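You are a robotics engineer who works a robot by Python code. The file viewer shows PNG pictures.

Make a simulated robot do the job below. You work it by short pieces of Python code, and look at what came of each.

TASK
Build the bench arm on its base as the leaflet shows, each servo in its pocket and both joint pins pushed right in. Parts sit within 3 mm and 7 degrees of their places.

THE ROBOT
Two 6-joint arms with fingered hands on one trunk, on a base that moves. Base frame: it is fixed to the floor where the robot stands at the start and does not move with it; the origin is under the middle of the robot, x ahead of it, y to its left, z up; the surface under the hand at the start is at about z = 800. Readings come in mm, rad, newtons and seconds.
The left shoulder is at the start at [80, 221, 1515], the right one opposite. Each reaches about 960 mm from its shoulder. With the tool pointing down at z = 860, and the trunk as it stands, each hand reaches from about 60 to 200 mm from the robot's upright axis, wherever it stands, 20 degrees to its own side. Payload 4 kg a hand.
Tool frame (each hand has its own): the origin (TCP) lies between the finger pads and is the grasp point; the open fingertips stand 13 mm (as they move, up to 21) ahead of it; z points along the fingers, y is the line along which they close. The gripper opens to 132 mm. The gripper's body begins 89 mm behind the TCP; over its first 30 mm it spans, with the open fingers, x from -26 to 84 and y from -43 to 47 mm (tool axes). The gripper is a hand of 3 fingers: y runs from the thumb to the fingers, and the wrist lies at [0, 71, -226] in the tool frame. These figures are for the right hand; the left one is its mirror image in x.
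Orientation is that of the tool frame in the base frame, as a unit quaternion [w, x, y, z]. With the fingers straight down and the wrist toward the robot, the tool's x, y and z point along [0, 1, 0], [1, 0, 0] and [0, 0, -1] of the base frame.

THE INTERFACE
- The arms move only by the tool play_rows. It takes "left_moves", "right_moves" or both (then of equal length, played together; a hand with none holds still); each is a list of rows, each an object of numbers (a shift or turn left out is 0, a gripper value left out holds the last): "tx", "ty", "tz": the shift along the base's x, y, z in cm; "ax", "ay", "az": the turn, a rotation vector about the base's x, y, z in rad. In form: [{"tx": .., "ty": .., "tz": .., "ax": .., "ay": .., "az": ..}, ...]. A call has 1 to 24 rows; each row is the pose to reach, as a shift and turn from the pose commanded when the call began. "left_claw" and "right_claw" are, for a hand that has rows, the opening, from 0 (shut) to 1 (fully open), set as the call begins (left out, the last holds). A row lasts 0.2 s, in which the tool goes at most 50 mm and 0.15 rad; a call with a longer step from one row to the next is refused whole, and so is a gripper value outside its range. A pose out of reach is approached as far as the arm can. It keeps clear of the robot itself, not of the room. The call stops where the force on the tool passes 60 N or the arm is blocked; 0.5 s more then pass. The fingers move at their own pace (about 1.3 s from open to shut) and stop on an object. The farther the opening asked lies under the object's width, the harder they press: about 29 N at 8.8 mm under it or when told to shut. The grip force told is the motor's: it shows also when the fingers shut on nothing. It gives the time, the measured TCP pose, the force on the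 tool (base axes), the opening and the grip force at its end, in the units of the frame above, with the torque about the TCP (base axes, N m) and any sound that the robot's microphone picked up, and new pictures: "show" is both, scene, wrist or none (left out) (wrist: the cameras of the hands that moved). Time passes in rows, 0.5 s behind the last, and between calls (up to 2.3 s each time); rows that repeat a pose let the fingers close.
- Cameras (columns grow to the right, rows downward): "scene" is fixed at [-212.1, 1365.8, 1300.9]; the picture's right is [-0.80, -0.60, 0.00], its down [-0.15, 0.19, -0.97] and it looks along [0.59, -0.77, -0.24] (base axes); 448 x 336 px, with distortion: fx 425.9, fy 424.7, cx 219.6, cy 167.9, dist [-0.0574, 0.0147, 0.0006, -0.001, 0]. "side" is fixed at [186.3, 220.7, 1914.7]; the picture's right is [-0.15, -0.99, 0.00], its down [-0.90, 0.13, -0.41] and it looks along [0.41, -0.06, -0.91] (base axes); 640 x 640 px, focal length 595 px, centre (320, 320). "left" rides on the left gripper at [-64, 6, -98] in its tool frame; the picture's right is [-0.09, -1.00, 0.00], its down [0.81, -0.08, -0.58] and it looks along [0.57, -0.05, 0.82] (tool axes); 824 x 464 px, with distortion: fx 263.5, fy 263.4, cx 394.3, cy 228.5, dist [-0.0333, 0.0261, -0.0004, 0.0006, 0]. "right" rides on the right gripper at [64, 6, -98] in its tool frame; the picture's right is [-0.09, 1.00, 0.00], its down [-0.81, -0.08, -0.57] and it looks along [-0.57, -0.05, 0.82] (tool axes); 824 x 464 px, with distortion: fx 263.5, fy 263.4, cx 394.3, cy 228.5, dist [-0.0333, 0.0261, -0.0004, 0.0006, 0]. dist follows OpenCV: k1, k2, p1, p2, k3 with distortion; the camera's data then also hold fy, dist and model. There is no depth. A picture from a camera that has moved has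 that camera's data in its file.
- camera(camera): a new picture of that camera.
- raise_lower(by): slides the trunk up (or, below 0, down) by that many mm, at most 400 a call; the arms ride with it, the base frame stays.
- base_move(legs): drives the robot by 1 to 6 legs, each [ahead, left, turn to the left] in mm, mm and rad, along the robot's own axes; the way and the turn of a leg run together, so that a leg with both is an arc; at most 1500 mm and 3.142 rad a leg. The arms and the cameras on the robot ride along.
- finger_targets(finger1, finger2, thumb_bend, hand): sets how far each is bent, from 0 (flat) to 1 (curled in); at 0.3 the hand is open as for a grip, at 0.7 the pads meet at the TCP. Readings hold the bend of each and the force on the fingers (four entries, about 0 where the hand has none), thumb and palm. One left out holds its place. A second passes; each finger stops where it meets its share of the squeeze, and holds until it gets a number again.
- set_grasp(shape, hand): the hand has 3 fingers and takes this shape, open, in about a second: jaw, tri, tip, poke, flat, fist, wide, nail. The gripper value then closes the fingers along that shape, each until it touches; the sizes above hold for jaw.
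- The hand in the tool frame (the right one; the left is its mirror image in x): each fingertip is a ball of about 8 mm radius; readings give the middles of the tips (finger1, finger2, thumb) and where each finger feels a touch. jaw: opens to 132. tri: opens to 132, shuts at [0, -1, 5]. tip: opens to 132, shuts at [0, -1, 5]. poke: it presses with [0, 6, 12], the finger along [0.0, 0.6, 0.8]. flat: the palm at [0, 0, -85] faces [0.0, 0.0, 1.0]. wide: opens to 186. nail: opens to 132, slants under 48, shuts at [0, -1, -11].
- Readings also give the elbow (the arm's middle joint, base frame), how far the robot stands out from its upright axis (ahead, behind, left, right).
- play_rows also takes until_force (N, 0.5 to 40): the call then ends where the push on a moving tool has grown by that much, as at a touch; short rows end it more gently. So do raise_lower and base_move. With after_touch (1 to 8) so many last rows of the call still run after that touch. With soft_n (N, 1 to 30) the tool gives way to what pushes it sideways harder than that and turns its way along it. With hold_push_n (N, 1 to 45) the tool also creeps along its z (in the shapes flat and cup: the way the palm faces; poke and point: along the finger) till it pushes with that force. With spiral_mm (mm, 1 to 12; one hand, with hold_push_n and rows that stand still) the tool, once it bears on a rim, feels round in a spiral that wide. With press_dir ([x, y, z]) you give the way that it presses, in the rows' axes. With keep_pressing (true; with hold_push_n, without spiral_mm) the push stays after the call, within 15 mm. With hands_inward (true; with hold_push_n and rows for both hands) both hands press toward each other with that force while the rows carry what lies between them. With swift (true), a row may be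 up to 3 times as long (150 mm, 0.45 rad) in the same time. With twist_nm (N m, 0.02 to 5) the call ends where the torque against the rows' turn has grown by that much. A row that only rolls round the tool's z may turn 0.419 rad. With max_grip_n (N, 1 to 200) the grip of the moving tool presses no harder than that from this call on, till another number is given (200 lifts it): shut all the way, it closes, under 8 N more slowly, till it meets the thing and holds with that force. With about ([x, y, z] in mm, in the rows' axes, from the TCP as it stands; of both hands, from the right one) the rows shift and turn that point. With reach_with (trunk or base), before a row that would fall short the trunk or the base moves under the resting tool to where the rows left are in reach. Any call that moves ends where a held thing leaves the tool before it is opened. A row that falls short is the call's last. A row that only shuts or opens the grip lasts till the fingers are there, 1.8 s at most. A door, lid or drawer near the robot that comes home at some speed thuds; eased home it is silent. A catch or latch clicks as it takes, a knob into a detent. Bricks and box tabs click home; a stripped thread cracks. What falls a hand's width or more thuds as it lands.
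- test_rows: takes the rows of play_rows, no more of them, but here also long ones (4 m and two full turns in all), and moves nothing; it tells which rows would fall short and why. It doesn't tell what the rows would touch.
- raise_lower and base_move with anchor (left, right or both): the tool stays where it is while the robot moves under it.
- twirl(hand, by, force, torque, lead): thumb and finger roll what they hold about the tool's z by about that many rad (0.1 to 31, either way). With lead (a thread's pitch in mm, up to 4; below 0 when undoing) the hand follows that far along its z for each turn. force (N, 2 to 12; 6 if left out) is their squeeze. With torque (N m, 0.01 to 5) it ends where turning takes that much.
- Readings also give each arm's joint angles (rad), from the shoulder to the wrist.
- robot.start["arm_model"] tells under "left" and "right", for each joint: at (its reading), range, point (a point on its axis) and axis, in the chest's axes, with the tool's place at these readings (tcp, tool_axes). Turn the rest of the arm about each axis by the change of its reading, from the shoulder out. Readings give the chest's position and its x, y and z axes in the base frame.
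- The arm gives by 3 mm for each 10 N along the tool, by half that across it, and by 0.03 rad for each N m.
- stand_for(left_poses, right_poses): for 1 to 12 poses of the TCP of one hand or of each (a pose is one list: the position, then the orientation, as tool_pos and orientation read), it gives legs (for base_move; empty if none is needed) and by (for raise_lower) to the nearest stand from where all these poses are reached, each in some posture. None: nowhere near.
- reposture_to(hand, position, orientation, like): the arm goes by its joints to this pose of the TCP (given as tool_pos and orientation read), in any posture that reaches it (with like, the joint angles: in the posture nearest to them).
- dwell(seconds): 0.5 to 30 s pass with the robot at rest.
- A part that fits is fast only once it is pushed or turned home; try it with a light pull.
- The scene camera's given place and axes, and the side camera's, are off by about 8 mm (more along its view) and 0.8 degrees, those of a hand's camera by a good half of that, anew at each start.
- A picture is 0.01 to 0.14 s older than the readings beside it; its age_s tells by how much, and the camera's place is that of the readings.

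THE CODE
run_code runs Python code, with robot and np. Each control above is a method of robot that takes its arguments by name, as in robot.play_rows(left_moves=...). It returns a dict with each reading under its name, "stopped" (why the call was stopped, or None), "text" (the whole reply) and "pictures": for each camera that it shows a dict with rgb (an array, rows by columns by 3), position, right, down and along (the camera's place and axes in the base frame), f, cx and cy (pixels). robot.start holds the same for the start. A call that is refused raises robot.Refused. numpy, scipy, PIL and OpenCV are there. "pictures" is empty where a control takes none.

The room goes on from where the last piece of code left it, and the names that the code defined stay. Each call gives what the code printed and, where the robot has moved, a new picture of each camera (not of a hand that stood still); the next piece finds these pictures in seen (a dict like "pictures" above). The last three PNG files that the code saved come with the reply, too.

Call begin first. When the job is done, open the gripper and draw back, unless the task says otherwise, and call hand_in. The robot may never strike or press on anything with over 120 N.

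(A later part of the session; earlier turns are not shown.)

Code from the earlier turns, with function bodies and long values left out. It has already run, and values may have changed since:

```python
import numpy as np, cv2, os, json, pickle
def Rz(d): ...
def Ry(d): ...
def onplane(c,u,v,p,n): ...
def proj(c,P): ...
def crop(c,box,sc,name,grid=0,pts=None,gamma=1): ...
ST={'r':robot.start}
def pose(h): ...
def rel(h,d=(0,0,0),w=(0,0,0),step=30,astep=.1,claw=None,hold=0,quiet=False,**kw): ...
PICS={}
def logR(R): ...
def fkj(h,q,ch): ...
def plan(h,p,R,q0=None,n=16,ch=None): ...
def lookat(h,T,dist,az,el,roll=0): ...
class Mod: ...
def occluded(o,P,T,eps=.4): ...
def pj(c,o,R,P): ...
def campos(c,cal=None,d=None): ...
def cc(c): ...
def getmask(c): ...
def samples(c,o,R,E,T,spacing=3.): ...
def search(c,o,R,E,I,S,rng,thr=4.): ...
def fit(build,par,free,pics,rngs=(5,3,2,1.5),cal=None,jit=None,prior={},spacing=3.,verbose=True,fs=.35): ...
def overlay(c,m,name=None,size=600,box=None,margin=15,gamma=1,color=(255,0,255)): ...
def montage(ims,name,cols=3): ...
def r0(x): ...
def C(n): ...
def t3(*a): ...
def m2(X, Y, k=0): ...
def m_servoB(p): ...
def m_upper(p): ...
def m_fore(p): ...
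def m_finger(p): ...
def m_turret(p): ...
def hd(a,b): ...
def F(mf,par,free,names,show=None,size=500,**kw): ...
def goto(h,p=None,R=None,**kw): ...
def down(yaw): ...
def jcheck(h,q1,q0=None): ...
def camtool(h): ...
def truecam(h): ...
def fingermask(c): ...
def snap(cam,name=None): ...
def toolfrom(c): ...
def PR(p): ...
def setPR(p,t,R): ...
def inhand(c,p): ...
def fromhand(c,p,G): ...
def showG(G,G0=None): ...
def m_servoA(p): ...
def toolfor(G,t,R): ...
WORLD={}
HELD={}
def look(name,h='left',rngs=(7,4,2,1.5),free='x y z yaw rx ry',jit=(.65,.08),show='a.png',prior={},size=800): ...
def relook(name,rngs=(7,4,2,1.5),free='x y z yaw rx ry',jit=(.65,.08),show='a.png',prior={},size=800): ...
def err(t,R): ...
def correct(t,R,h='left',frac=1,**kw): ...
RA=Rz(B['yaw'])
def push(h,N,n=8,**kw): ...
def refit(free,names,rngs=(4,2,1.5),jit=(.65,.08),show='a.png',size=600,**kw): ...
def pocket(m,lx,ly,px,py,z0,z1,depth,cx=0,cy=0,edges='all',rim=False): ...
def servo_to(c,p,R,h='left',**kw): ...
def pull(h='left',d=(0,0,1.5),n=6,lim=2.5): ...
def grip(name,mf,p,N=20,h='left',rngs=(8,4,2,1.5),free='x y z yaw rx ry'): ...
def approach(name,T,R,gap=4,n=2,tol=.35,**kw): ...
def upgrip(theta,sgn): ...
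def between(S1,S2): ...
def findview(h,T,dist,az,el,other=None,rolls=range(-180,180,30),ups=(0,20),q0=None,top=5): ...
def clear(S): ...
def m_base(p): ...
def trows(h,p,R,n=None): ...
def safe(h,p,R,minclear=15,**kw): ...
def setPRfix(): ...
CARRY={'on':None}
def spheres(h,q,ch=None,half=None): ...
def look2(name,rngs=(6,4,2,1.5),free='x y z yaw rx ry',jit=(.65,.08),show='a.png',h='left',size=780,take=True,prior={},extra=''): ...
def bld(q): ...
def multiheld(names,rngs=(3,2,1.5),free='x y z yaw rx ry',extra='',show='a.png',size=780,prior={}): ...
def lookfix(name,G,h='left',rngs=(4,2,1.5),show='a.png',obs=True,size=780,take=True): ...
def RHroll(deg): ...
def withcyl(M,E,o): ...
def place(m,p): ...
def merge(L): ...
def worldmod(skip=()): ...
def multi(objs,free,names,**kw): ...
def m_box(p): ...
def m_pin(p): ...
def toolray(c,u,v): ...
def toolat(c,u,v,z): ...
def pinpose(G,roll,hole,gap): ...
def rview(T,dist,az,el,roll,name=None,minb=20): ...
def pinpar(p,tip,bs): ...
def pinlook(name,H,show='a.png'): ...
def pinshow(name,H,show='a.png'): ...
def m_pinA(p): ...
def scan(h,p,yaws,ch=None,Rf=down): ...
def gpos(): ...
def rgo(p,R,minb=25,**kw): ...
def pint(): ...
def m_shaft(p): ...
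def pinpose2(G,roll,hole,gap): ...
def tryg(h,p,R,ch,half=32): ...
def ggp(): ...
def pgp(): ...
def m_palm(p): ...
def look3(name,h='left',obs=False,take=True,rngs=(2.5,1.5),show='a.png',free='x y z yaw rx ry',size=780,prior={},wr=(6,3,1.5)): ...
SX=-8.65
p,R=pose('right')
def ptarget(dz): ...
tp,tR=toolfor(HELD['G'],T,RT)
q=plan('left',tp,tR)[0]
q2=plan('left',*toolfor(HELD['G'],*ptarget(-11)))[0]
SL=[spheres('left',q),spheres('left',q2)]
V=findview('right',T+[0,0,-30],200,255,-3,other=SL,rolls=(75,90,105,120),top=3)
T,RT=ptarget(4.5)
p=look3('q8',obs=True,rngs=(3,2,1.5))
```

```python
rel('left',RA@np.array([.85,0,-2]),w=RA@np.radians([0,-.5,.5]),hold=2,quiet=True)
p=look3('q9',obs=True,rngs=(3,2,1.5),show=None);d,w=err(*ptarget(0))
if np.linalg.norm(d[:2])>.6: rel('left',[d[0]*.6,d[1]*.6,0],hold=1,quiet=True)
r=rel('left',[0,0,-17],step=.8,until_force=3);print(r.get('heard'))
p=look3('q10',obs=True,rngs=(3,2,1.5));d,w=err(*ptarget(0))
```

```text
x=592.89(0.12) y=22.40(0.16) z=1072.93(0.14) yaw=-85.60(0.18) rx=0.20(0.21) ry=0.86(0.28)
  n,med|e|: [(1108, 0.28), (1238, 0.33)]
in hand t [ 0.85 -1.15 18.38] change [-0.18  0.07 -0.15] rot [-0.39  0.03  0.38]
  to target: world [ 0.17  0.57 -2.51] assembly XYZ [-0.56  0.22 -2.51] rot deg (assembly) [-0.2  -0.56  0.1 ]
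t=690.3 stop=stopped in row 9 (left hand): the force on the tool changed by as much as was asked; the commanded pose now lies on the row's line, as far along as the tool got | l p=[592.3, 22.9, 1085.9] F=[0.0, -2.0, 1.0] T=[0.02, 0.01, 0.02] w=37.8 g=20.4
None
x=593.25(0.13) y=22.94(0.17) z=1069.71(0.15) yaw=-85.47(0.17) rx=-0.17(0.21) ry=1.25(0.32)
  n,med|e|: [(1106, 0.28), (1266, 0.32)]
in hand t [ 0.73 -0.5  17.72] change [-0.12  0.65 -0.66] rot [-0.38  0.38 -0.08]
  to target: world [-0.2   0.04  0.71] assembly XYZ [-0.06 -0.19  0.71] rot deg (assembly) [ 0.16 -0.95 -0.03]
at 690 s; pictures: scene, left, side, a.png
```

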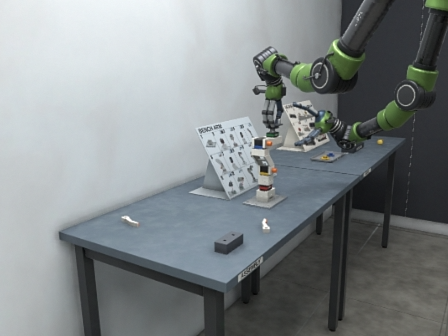

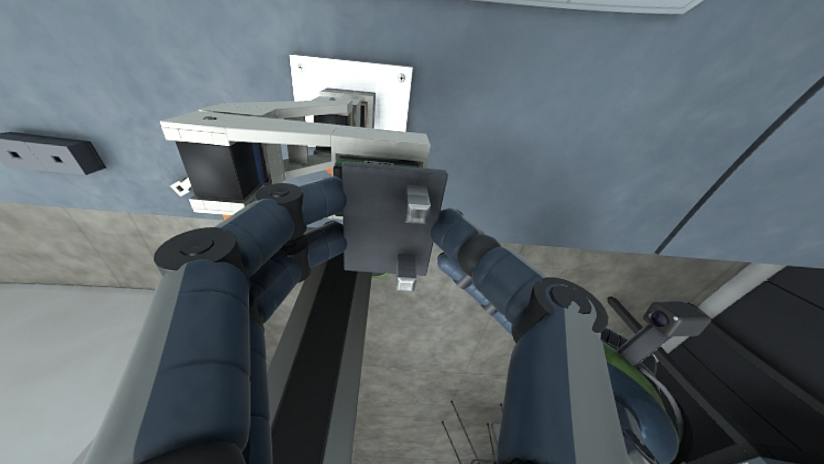

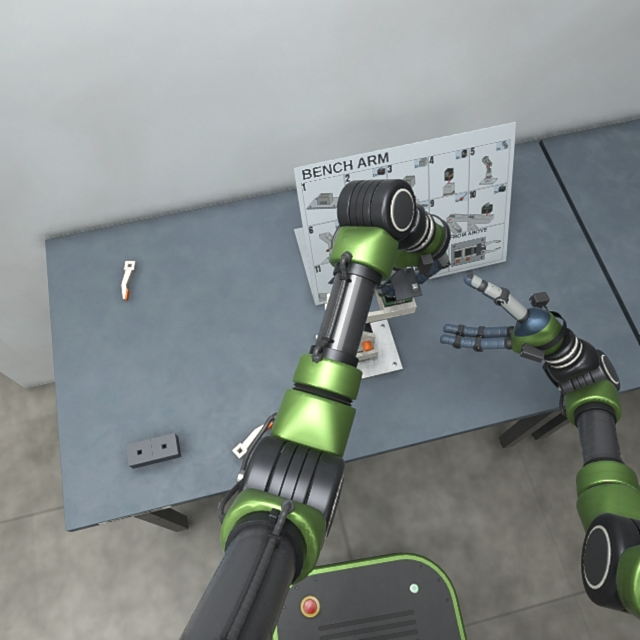

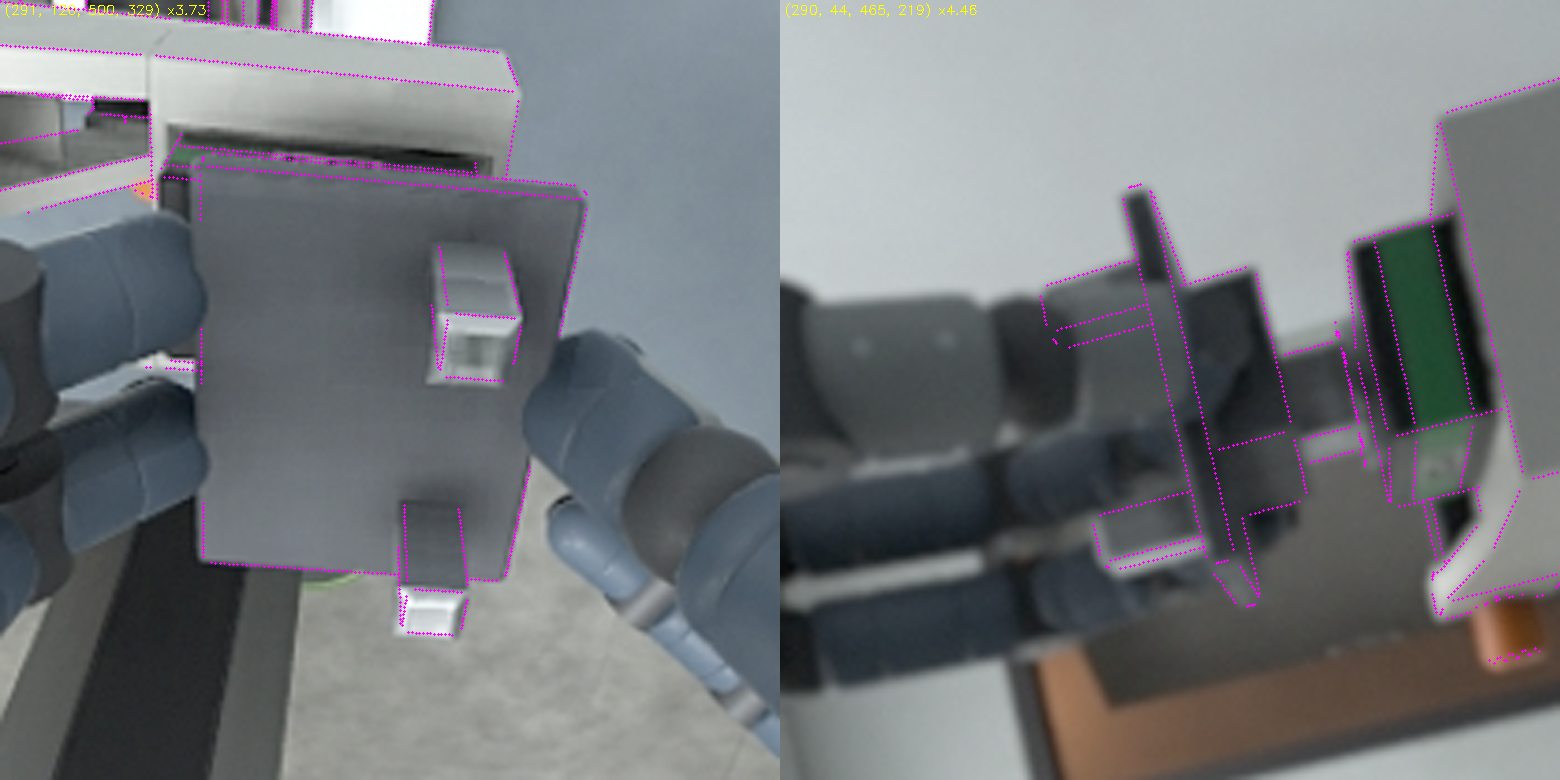

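```python
r=rel('left',RA@np.array([.9,0,0]),hold=3);print(r['left_mean force'])
r=rel('left',[0,0,-14],step=.7,until_force=4);print(r.get('heard'))
p=look3('q11',obs=True,rngs=(3,2,1.5));d,w=err(*ptarget(0))
```

```text
t=691.2 stop=None | l p=[592.8, 22.4, 1085.5] F=[0.0, -0.4, 1.6] T=[-0.03, 0.02, -0.01] w=37.8 g=20.6
[-0.06, -0.54, 1.27]
t=693.0 stop=stopped in row 7 (left hand): the force on the tool changed by as much as was asked; the commanded pose now lies on the row's line, as far along as the tool got | l p=[593.1, 23.3, 1085.2] F=[0.2, -0.9, 2.5] T=[-0.03, 0.01, 0.01] w=37.9 g=20.3
None
x=593.62(0.12) y=22.39(0.15) z=1069.07(0.13) yaw=-85.24(0.17) rx=-0.51(0.20) ry=0.42(0.29)
  n,med|e|: [(1080, 0.28), (1255, 0.35)]
in hand t [ 0.81 -0.64 17.53] change [ 0.08 -0.14 -0.19] rot [ 0.83  0.43 -0.26]
  to target: world [-0.56  0.59  1.35] assembly XYZ [-0.63 -0.51  1.35] rot deg (assembly) [ 0.51 -0.12 -0.26]
at 693 s; pictures: scene, side, a.png
```

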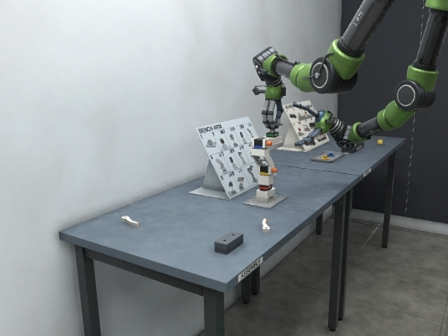

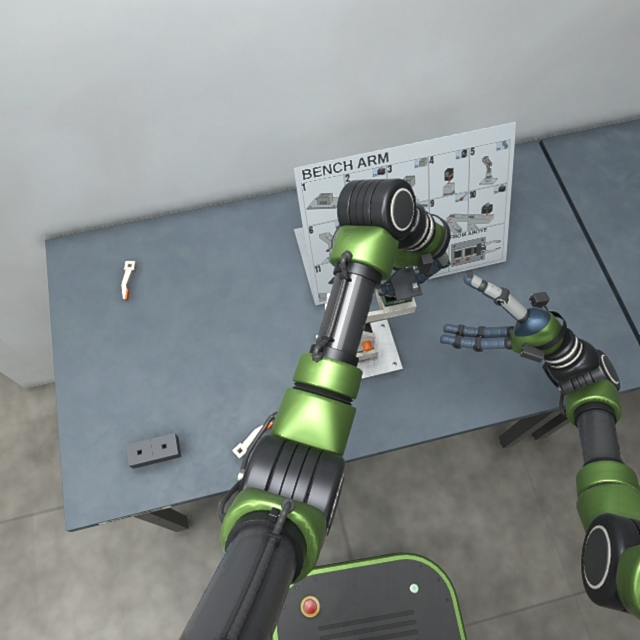

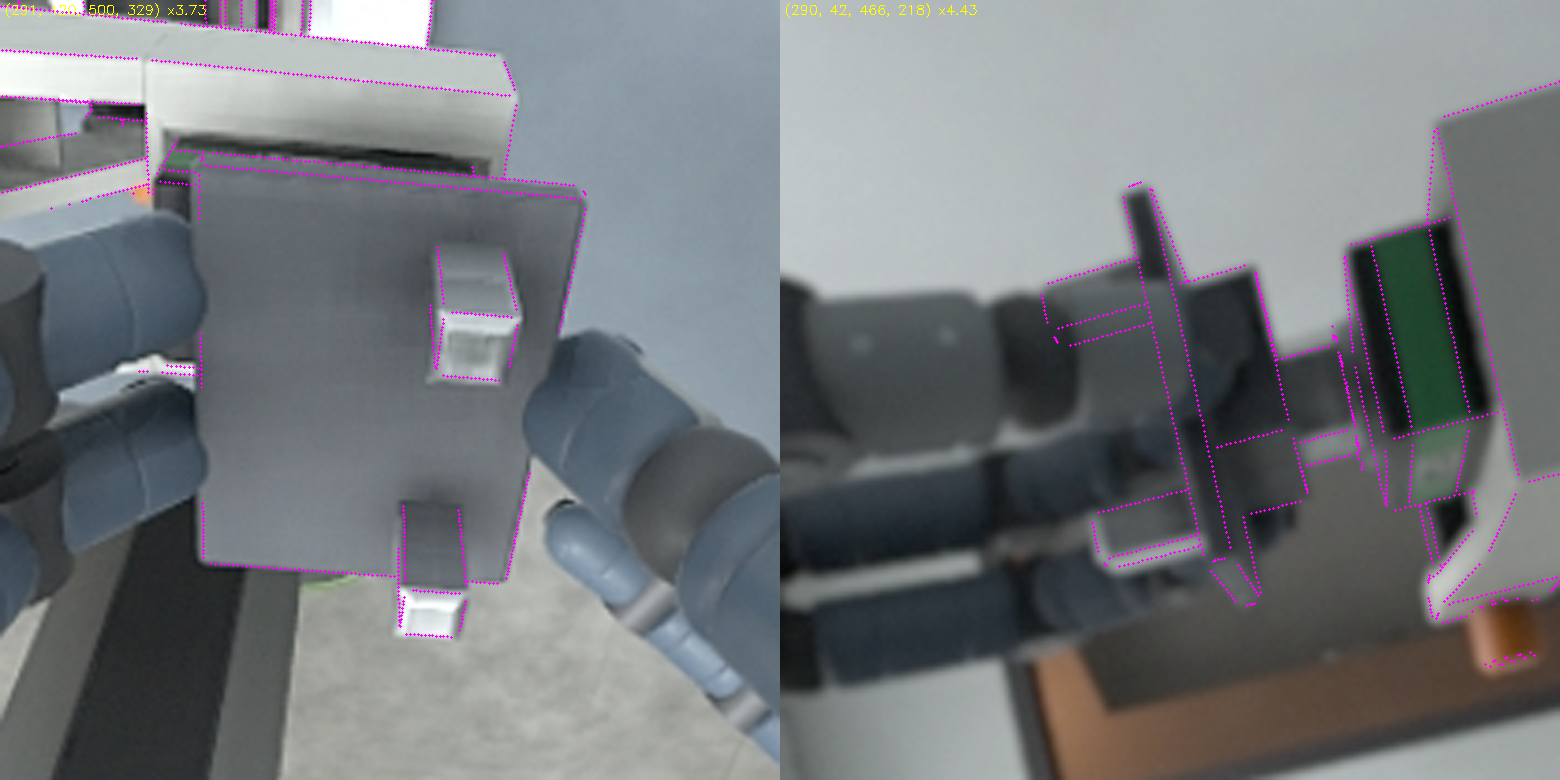

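```python
c=C('q11');p=HELD['p'];t,R=PR(p);g,Rg=PR(WORLD['GR'][1])
crop(PICS['q11'],(315,140,475,290),8,'a.png',grid=10,gamma=.6)
for nm,u,v in(('TL',342.3,166.5),('TR',447.0,174.5),('BL',343.5,270.5),('BR',426.5,276)):
    P=onplane(c,u,v,t+R[:,2]*p['z1'],R[:,2]);print(nm,R.T@(P-t))
print(proj(c,[t+R@np.array([sx*p['L']/2,sy*p['W']/2,p['z1']]) for sx,sy in((-1,1),(1,1),(-1,-1),(1,-1))]))
print(proj(c,[g+Rg@np.array([sx*22.65,14.65,35.2]) for sx in(-1,1)]))
```

```text
TL [-21.22  26.67  16.12]
TR [20.34 27.2  16.12]
BL [-21.42 -28.01  16.12]
BR [ 20.92 -27.81  16.12]
[[343.8  163.72]
 [448.01 173.01]
 [345.09 270.39]
 [425.9  276.02]]
[[331.46 168.05]
 [419.32 175.93]]
at 693 s; pictures: a.png
```

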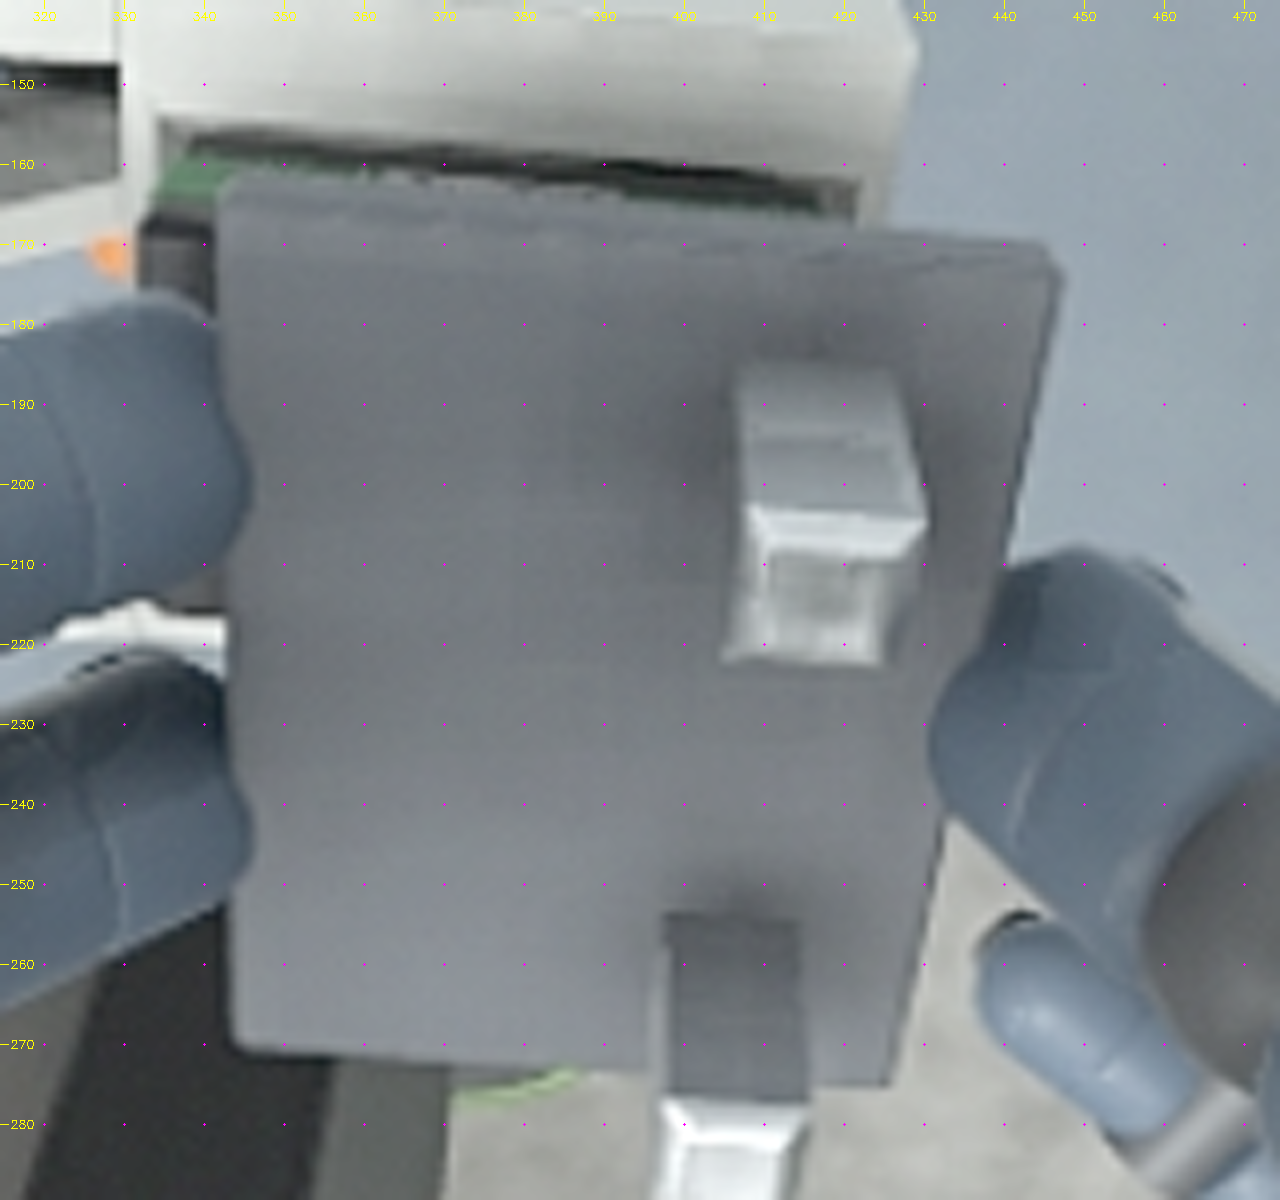

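```python
r=rel('left',RA@np.array([.8,-.2,0]),hold=3);print(r['left_mean force'])
r=rel('left',[0,0,-13],step=.7,until_force=4);print(r.get('heard'))
r=rel('left',hold=3,quiet=True);print(r['left_mean force'])
p=look3('q12',obs=True,rngs=(3,2,1.5));d,w=err(*ptarget(0))
```

```text
t=694.2 stop=None | l p=[593.3, 22.0, 1084.0] F=[-0.3, 0.3, 1.7] T=[0.01, 0.05, 0.02] w=37.9 g=20.3
[0.41, -0.8, 2.38]
t=698.6 stop=stopped in row 19 (left hand): the force on the tool changed by as much as was asked; the commanded pose now lies on the row's line, as far along as the tool got | l p=[593.9, 22.7, 1075.4] F=[-0.5, 0.3, 2.2] T=[0.03, 0.03, -0.03] w=38.2 g=20.1
None
[0.07, -0.66, 1.29]
x=593.12(0.13) y=21.86(0.17) z=1059.37(0.14) yaw=-85.28(0.17) rx=-0.90(0.23) ry=-0.00(0.32)
  n,med|e|: [(1081, 0.32), (1204, 0.35)]
in hand t [ 0.97 -0.65 17.61] change [ 0.16 -0.01  0.08] rot [ 0.45  0.29 -0.01]
  to target: world [-0.06  1.12 11.05] assembly XYZ [-1.12  0.03 11.05] rot deg (assembly) [ 0.9   0.3  -0.22]
at 700 s; pictures: scene, left, side, a.png
```

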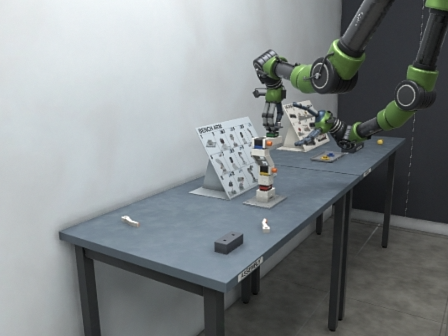

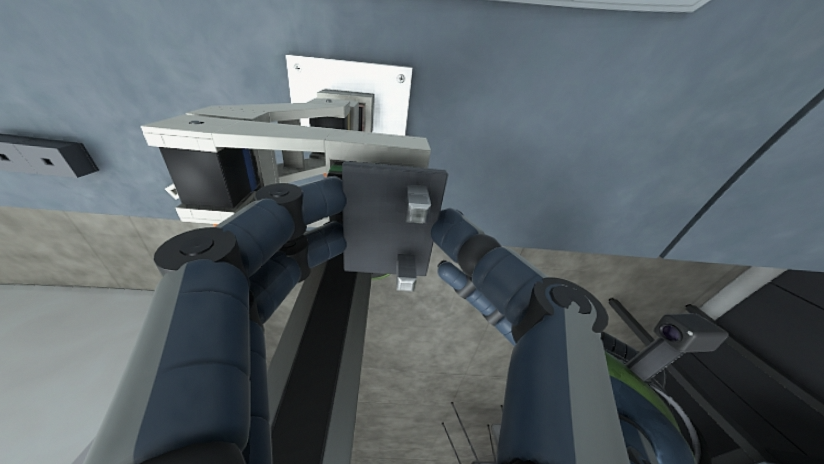

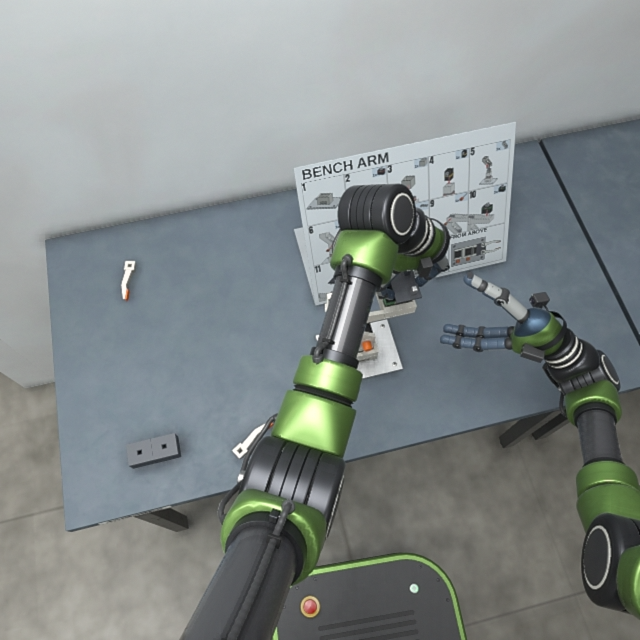

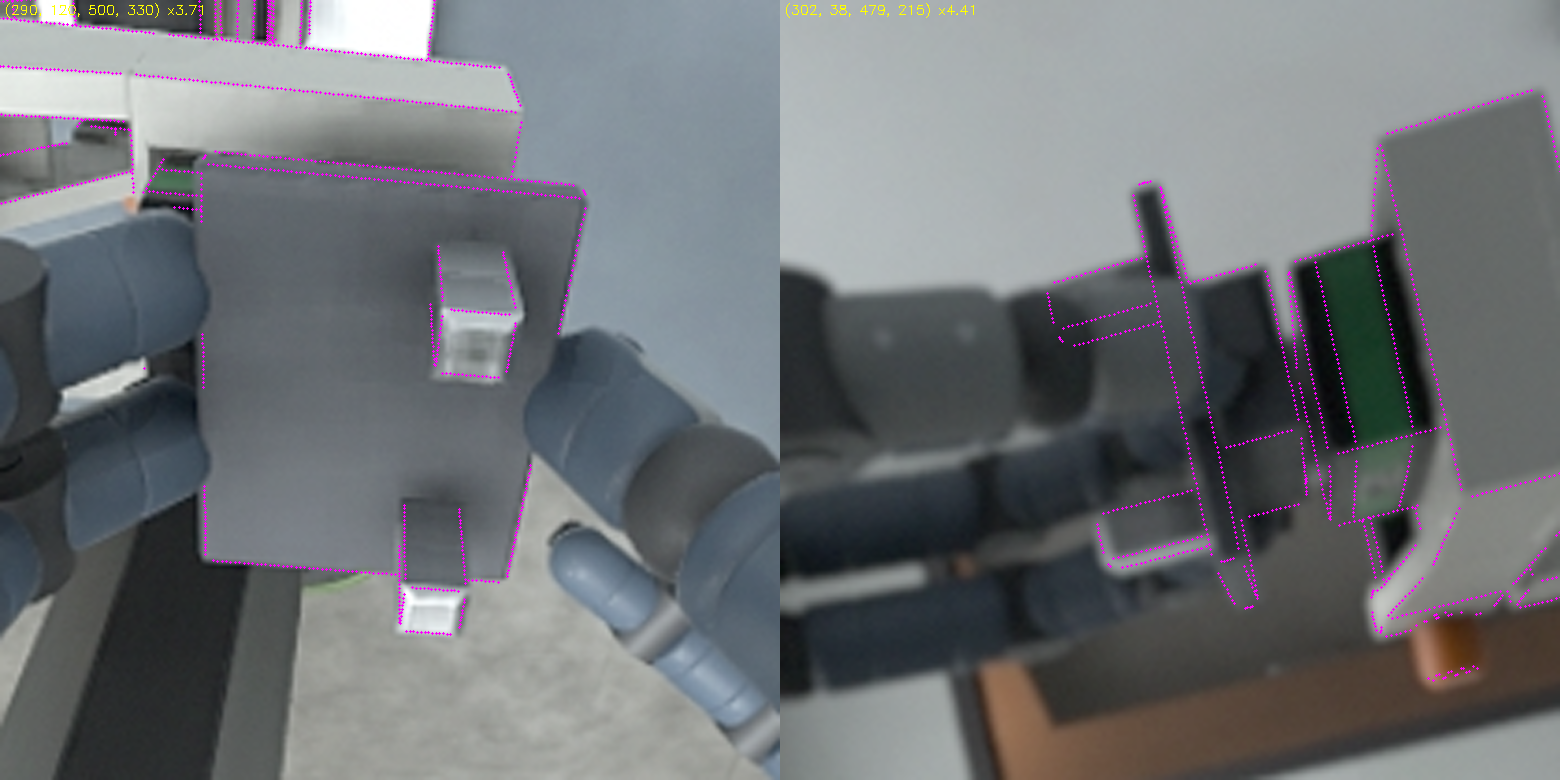

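```python
r=push('left',6,n=8)
print(r.get('heard'))
r=rel('left',[0,0,1.5],hold=3);print(r['left_mean force'])
z0=pose('left')[0][2]
ok=pull('left',(0,0,1.0),n=5,lim=2.0);print('fast',ok)
p=look3('q13',obs=True,rngs=(3,2,1.5));d,w=err(*ptarget(0))
```

```text
t=701.3 stop=None | l p=[593.5, 21.7, 1074.6] F=[0.7, -1.5, 5.2] T=[0.04, 0.05, 0.0] w=38.2 g=19.5
[]
None
t=702.2 stop=None | l p=[593.7, 21.6, 1074.7] F=[-0.5, -0.9, 4.1] T=[0.07, 0.0, -0.02] w=38.2 g=20.0
[-0.3, -0.9, 4.8]
[593.7, 21.4, 1074.2] [ 0.06 -0.82  2.29] 
[592.8, 22.2, 1075.9] [-0.08 -0.33  1.2 ] 
[592.8, 22.1, 1076.3] [-0.13 -0.41  0.92] 
[592.4, 22.3, 1077.1] [0.25 0.2  0.26] 
[594.1, 22.6, 1078.3] [-0.57  0.19 -0.51] 
fast False
x=593.18(0.12) y=21.89(0.17) z=1061.18(0.15) yaw=-85.74(0.18) rx=-0.77(0.20) ry=-1.02(0.35)
  n,med|e|: [(1050, 0.26), (1200, 0.33)]
in hand t [ 1.33 -0.08 18.19] change [0.36 0.57 0.58] rot [ 1.07 -0.    0.47]
  to target: world [-0.13  1.08  9.24] assembly XYZ [-1.09 -0.03  9.24] rot deg (assembly) [0.79 1.31 0.25]
at 707 s; pictures: scene, side, a.png
```

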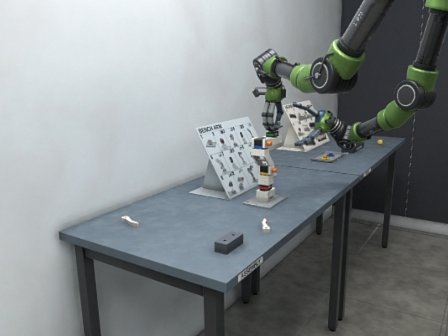

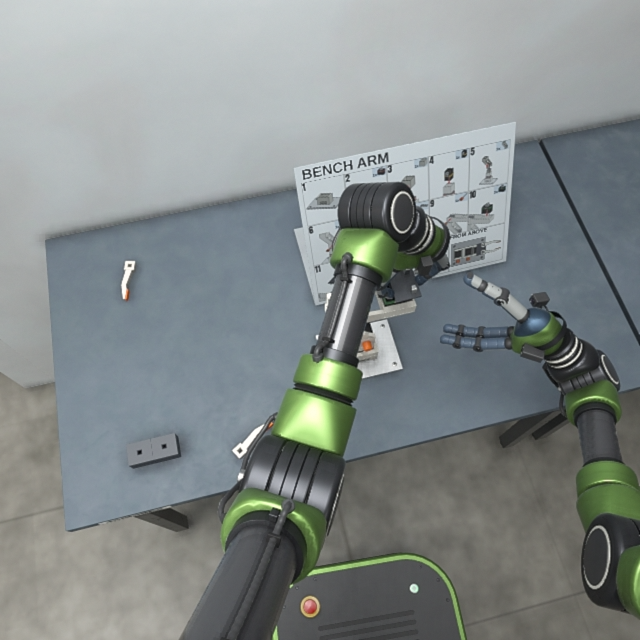

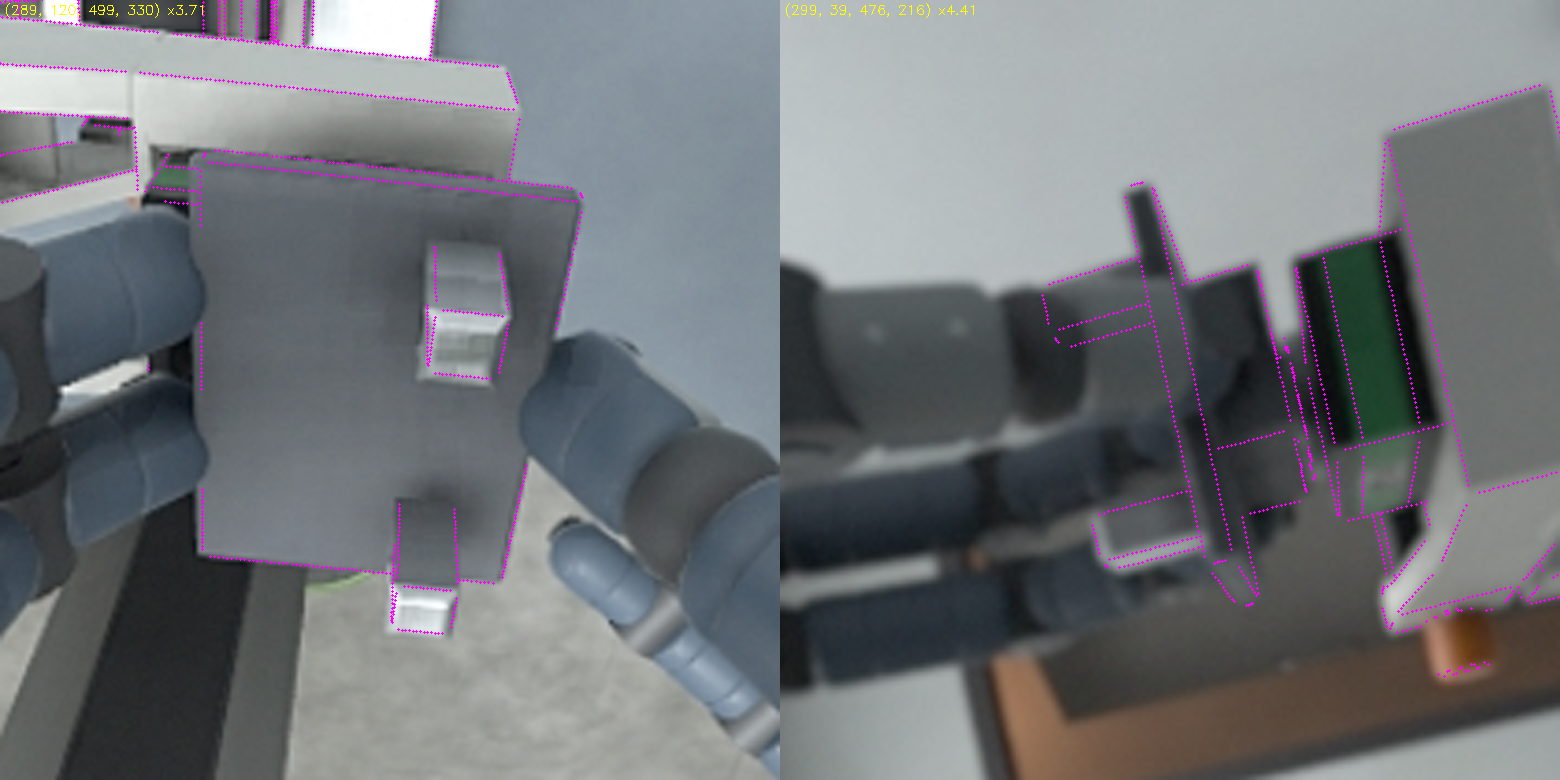

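```python
r=rel('left',[0,0,-5],step=.6,until_force=3);print(r.get('heard'))
r=rel('left',claw=.42,hold=3);print(r.get('heard'))
CARRY['on']=None
p=dict(HELD['p']);p['z']-=2;p['ry']=.3;p['rx']=0;WORLD['PA']=(m_palm,p)
rel('left',[0,0,42],step=6,hold=1)
r=rel('left',claw=0,hold=5,max_grip_n=8)
snap('left','q14');snap('right','q14o')
refit({'PA':'x y z yaw rx ry','GR':'x y z'},['q14','q14o'],rngs=(4,2.5,1.5),size=750)
def relto(a,b):
    t,R=PR(WORLD[a][1]);f,FR=PR(WORLD[b][1]);print(a,'in',b,FR.T@(t-f),np.degrees(logR(FR.T@R)))
relto('PA','GR');relto('GR','FA')
```

```text
t=708.8 stop=stopped in row 8 (left hand): the force on the tool changed by as much as was asked; the commanded pose now lies on the row's line, as far along as the tool got | l p=[594.4, 22.8, 1075.6] F=[-0.4, -0.7, 2.5] T=[0.02, 0.02, 0.04] w=38.3 g=20.0
None
t=710.6 stop=None | l p=[594.2, 22.8, 1075.3] F=[0.0, 0.7, 0.9] T=[-0.02, 0.0, 0.01] w=54.9 g=0.1
None
t=712.4 stop=None | l p=[593.6, 23.2, 1117.9] F=[0.3, 0.3, 0.4] T=[0.0, -0.01, 0.0] w=54.9 g=0.1
t=715.8 stop=None | l p=[593.6, 23.2, 1117.9] F=[0.3, -0.6, 0.0] T=[-0.01, -0.02, -0.03] w=0.1 g=8.0
PA.x=593.23(0.13) PA.y=21.71(0.20) PA.z=1059.13(0.20) PA.yaw=-84.99(0.29) PA.rx=0.27(0.30) PA.ry=0.96(0.40) GR.x=591.92(0.14) GR.y=31.26(0.15) GR.z=1020.26(0.20)
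  n,med|e|: [(1035, 0.24), (1272, 0.31)]
PA in GR [ 9.6  -0.03 38.87] [1.07 0.93 0.24]
GR in FA [ 95.68  -0.17 -10.79] [-0.79 -0.39  0.41]
at 716 s; pictures: scene, left, side, a.png
```

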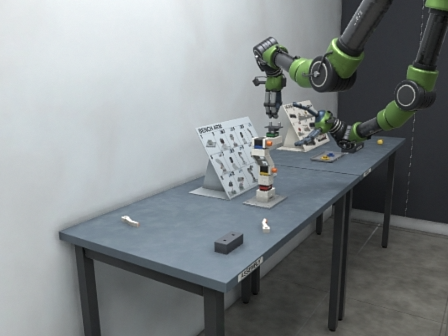

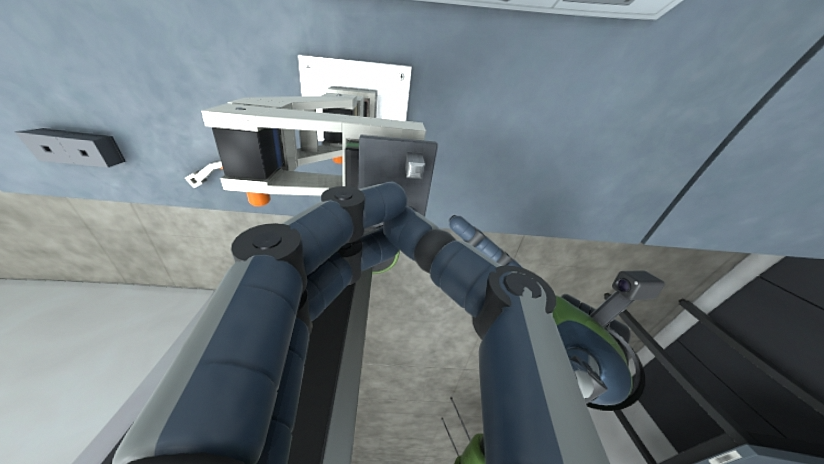

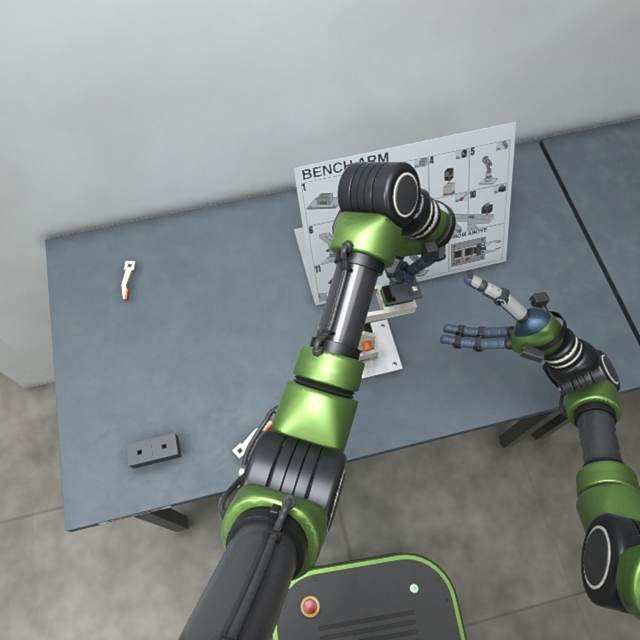

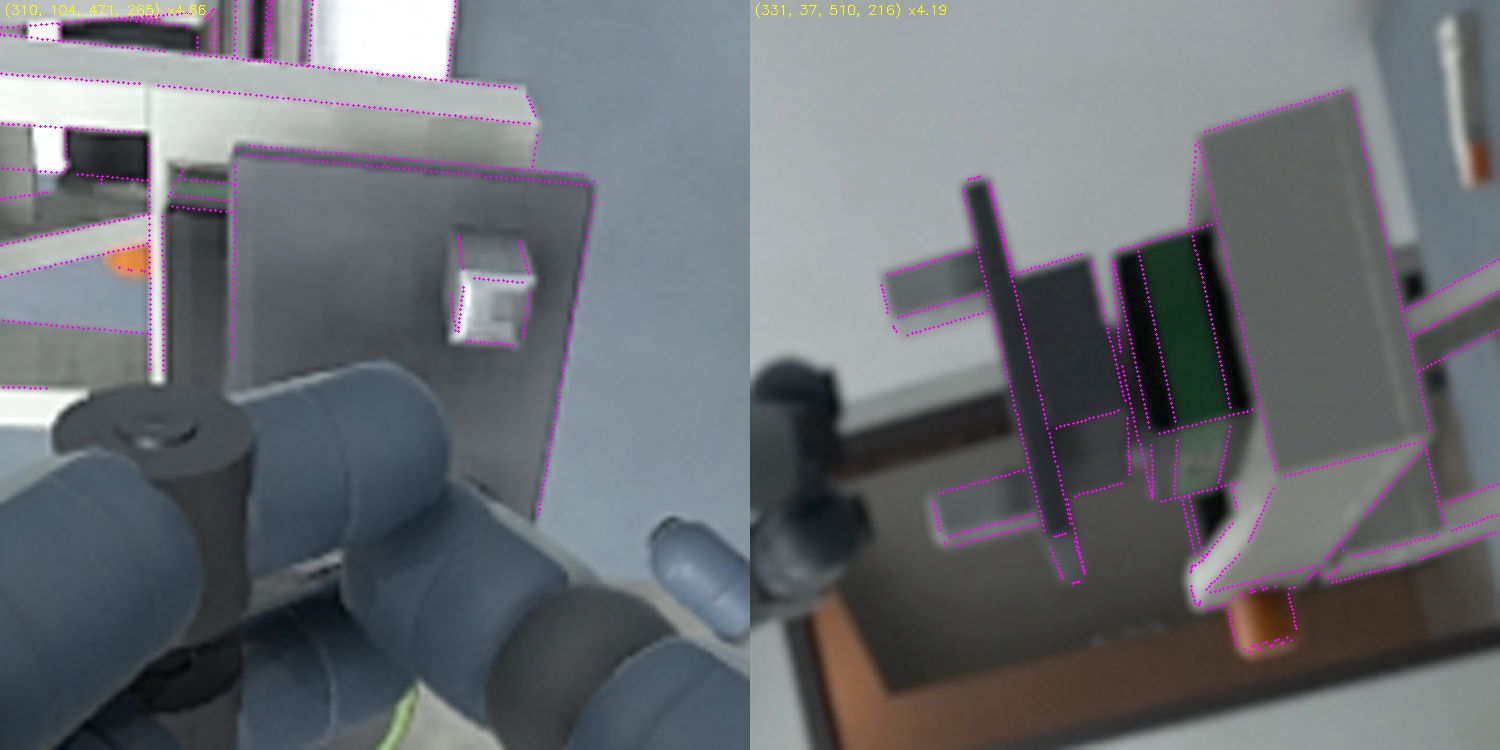

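```python
t,R=PR(WORLD['PA'][1]);top=t+R@np.array([-9,0,16.1]);RP=down(94.7)
servo_to(PICS['q14'],top-RP@np.array([0,3.5,20]),RP,step=4,hold=1,until_force=4)
r=rel('left',[0,0,-12],step=.8,until_force=4);print(r.get('heard'))
for N_ in(8,10,12):
    r=push('left',N_,n=8);print(N_,r.get('heard'),r.get('left_mean force'),r.get('left_touch'))
    k=snap('right','q15_%d'%N_)
    if r.get('heard'): break
a=PICS['q14o']['rgb'].astype(int);b=k['rgb'].astype(int);box=(330,20,720,220)
montage([crop(PICS['q14o'],box,3,None,gamma=.7),crop(k,box,3,None,gamma=.7)],'a.png',1)
```

```text
t=717.7 stop=None | l p=[592.7, 24.4, 1094.1] F=[-0.7, 0.3, -0.4] T=[-0.03, -0.01, 0.02] w=0.1 g=8.4
t=721.0 stop=stopped in row 14 (left hand): the force on the tool changed by as much as was asked; the commanded pose now lies on the row's line, as far along as the tool got | l p=[592.8, 24.9, 1086.9] F=[-0.4, 0.1, 1.6] T=[0.02, -0.03, 0.0] w=0.1 g=7.9
None
t=722.9 stop=None | l p=[592.7, 24.5, 1085.8] F=[0.5, -1.0, 7.7] T=[-0.04, -0.02, -0.03] w=0.1 g=7.9
[]
8 None [0.39, -1.45, 6.49] None
t=724.7 stop=None | l p=[593.2, 25.1, 1084.8] F=[0.6, -1.6, 9.7] T=[-0.07, -0.03, -0.02] w=0.1 g=8.4
[]
10 None [0.3, -2.0, 9.5] None
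t=726.8 stop=None | l p=[593.3, 25.1, 1084.7] F=[-0.3, -2.5, 11.5] T=[-0.04, 0.0, -0.02] w=0.1 g=8.0
[]
12 None [0.33, -2.76, 11.55] [None, None, [0.0, -3.8, 8.2]]
at 727 s; pictures: scene, left, side, a.png
```

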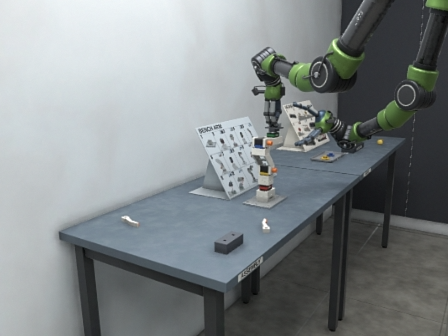

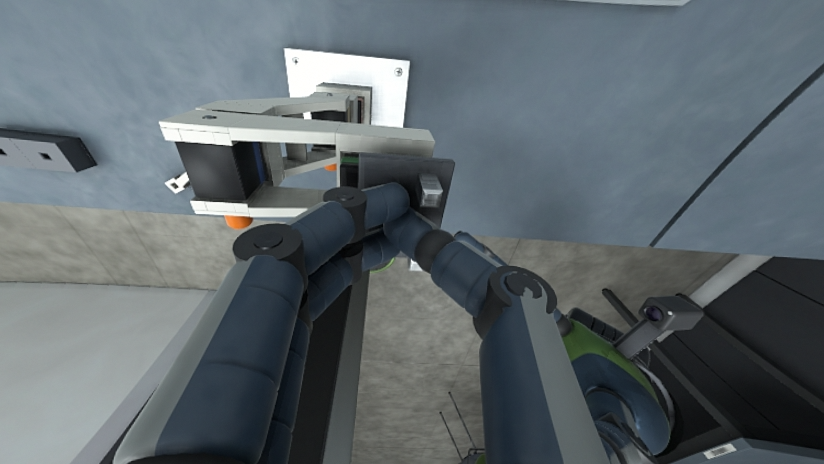

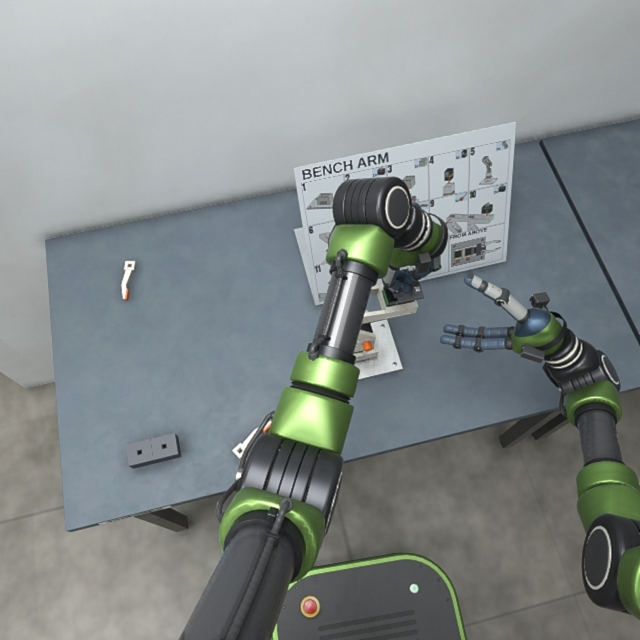

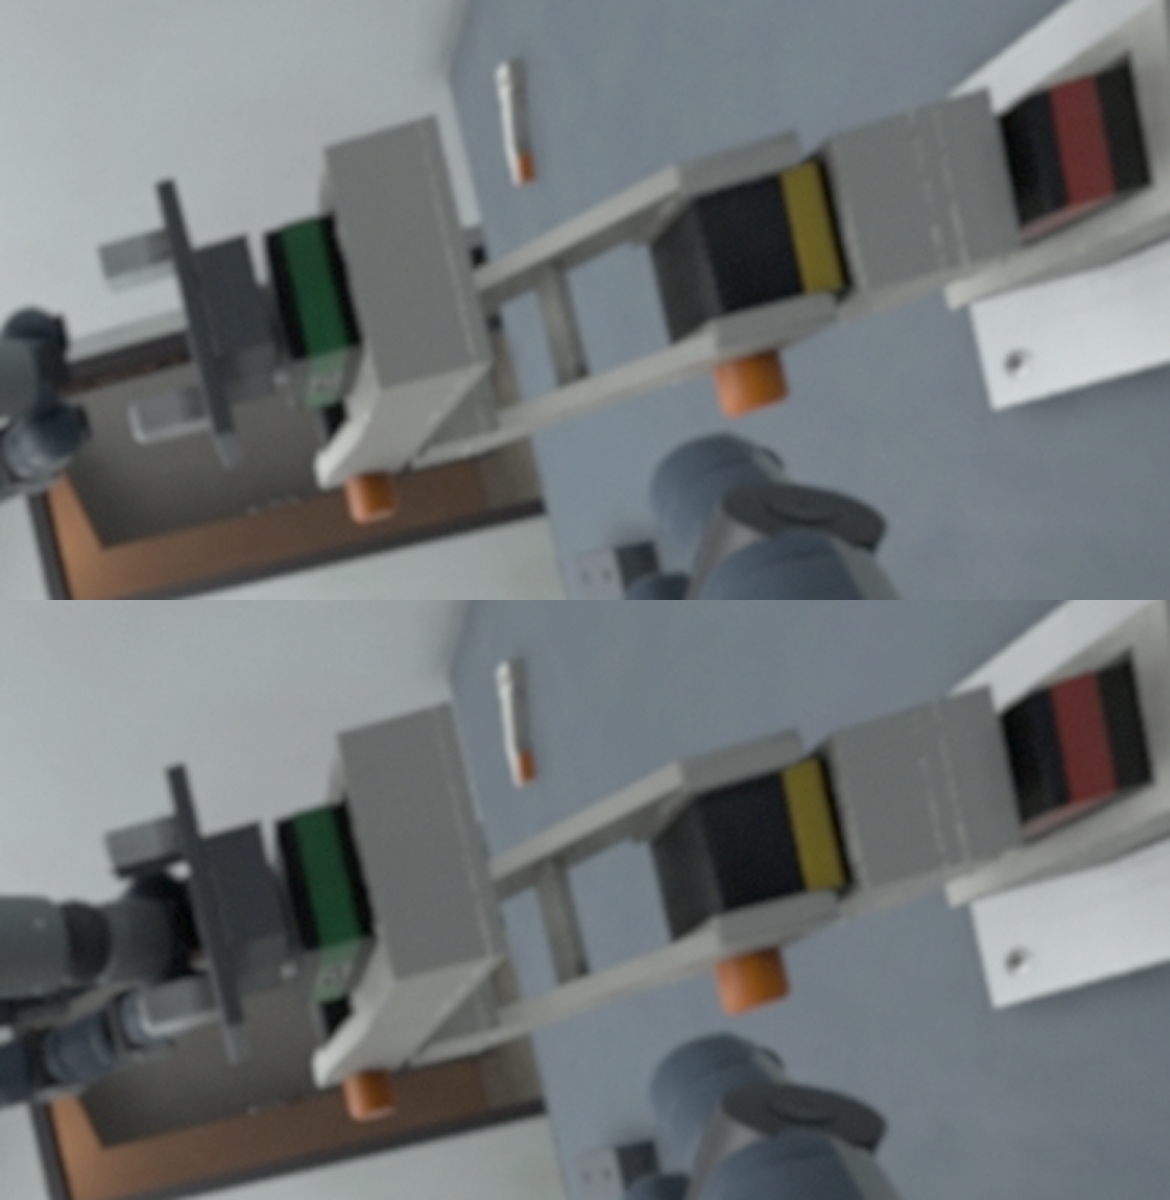

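```python
r=rel('left',[0,0,6],step=1,hold=1);print(r.get('heard'))
r=rel('left',[0,0,40],step=6,hold=1)
snap('left','q16');snap('right','q16o')
refit({'PA':'x y z yaw rx ry','GR':'x y z ry','FA':'x y z yaw ry','UA':'x y z ry','BL':'x y z'},['q16','q16o'],rngs=(4,2.5,1.5),size=750)
relto('PA','GR');relto('GR','FA');relto('FA','BL');relto('BL','UA');relto('UA','YE')
a=PICS['q14o']['rgb'].astype(int);b=PICS['q16o']['rgb'].astype(int)
crop(np.clip(128+3*(b-a),0,255).astype(np.uint8),box,3,'b.png');pass
```

```text
t=728.2 stop=None | l p=[592.6, 25.0, 1086.2] F=[0.7, -0.8, 2.3] T=[-0.05, 0.0, -0.02] w=0.1 g=8.6
None
t=730.1 stop=None | l p=[591.4, 26.8, 1124.7] F=[-0.6, 0.6, -0.5] T=[0.02, 0.01, 0.02] w=0.1 g=7.9
PA.x=592.61(0.19) PA.y=20.97(0.25) PA.z=1058.65(0.24) PA.yaw=-84.65(0.28) PA.rx=0.50(0.29) PA.ry=0.87(0.41) GR.x=591.22(0.18) GR.y=29.67(0.47) GR.z=1019.39(0.30) GR.ry=-1.60(0.79) FA.x=584.33(0.15) FA.y=125.58(0.21) FA.z=1031.72(0.28) FA.yaw=-85.58(0.07) FA.ry=0.65(0.15) UA.x=588.02(0.11) UA.y=81.04(0.42) UA.z=925.27(0.33) UA.ry=-0.11(0.39) BL.x=583.69(0.24) BL.y=125.47(0.32) BL.z=993.11(0.45)
  n,med|e|: [(1062, 0.23), (1266, 0.28)]
PA in GR [ 9.88  0.12 39.01] [1.3  2.46 0.59]
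GR in FA [ 96.29  -0.53 -11.24] [-0.79 -2.26  0.33]
FA in BL [ 0.31  0.57 38.61] [ 0.1   1.2  -0.03]
BL in UA [-44.51  -0.22  67.93] [-0.34 -0.44 -0.48]
UA in YE [-0.45 -0.04 36.97] [ 0.22 -0.11 -0.  ]
at 730 s; pictures: scene, left, side, a.png, b.png
```

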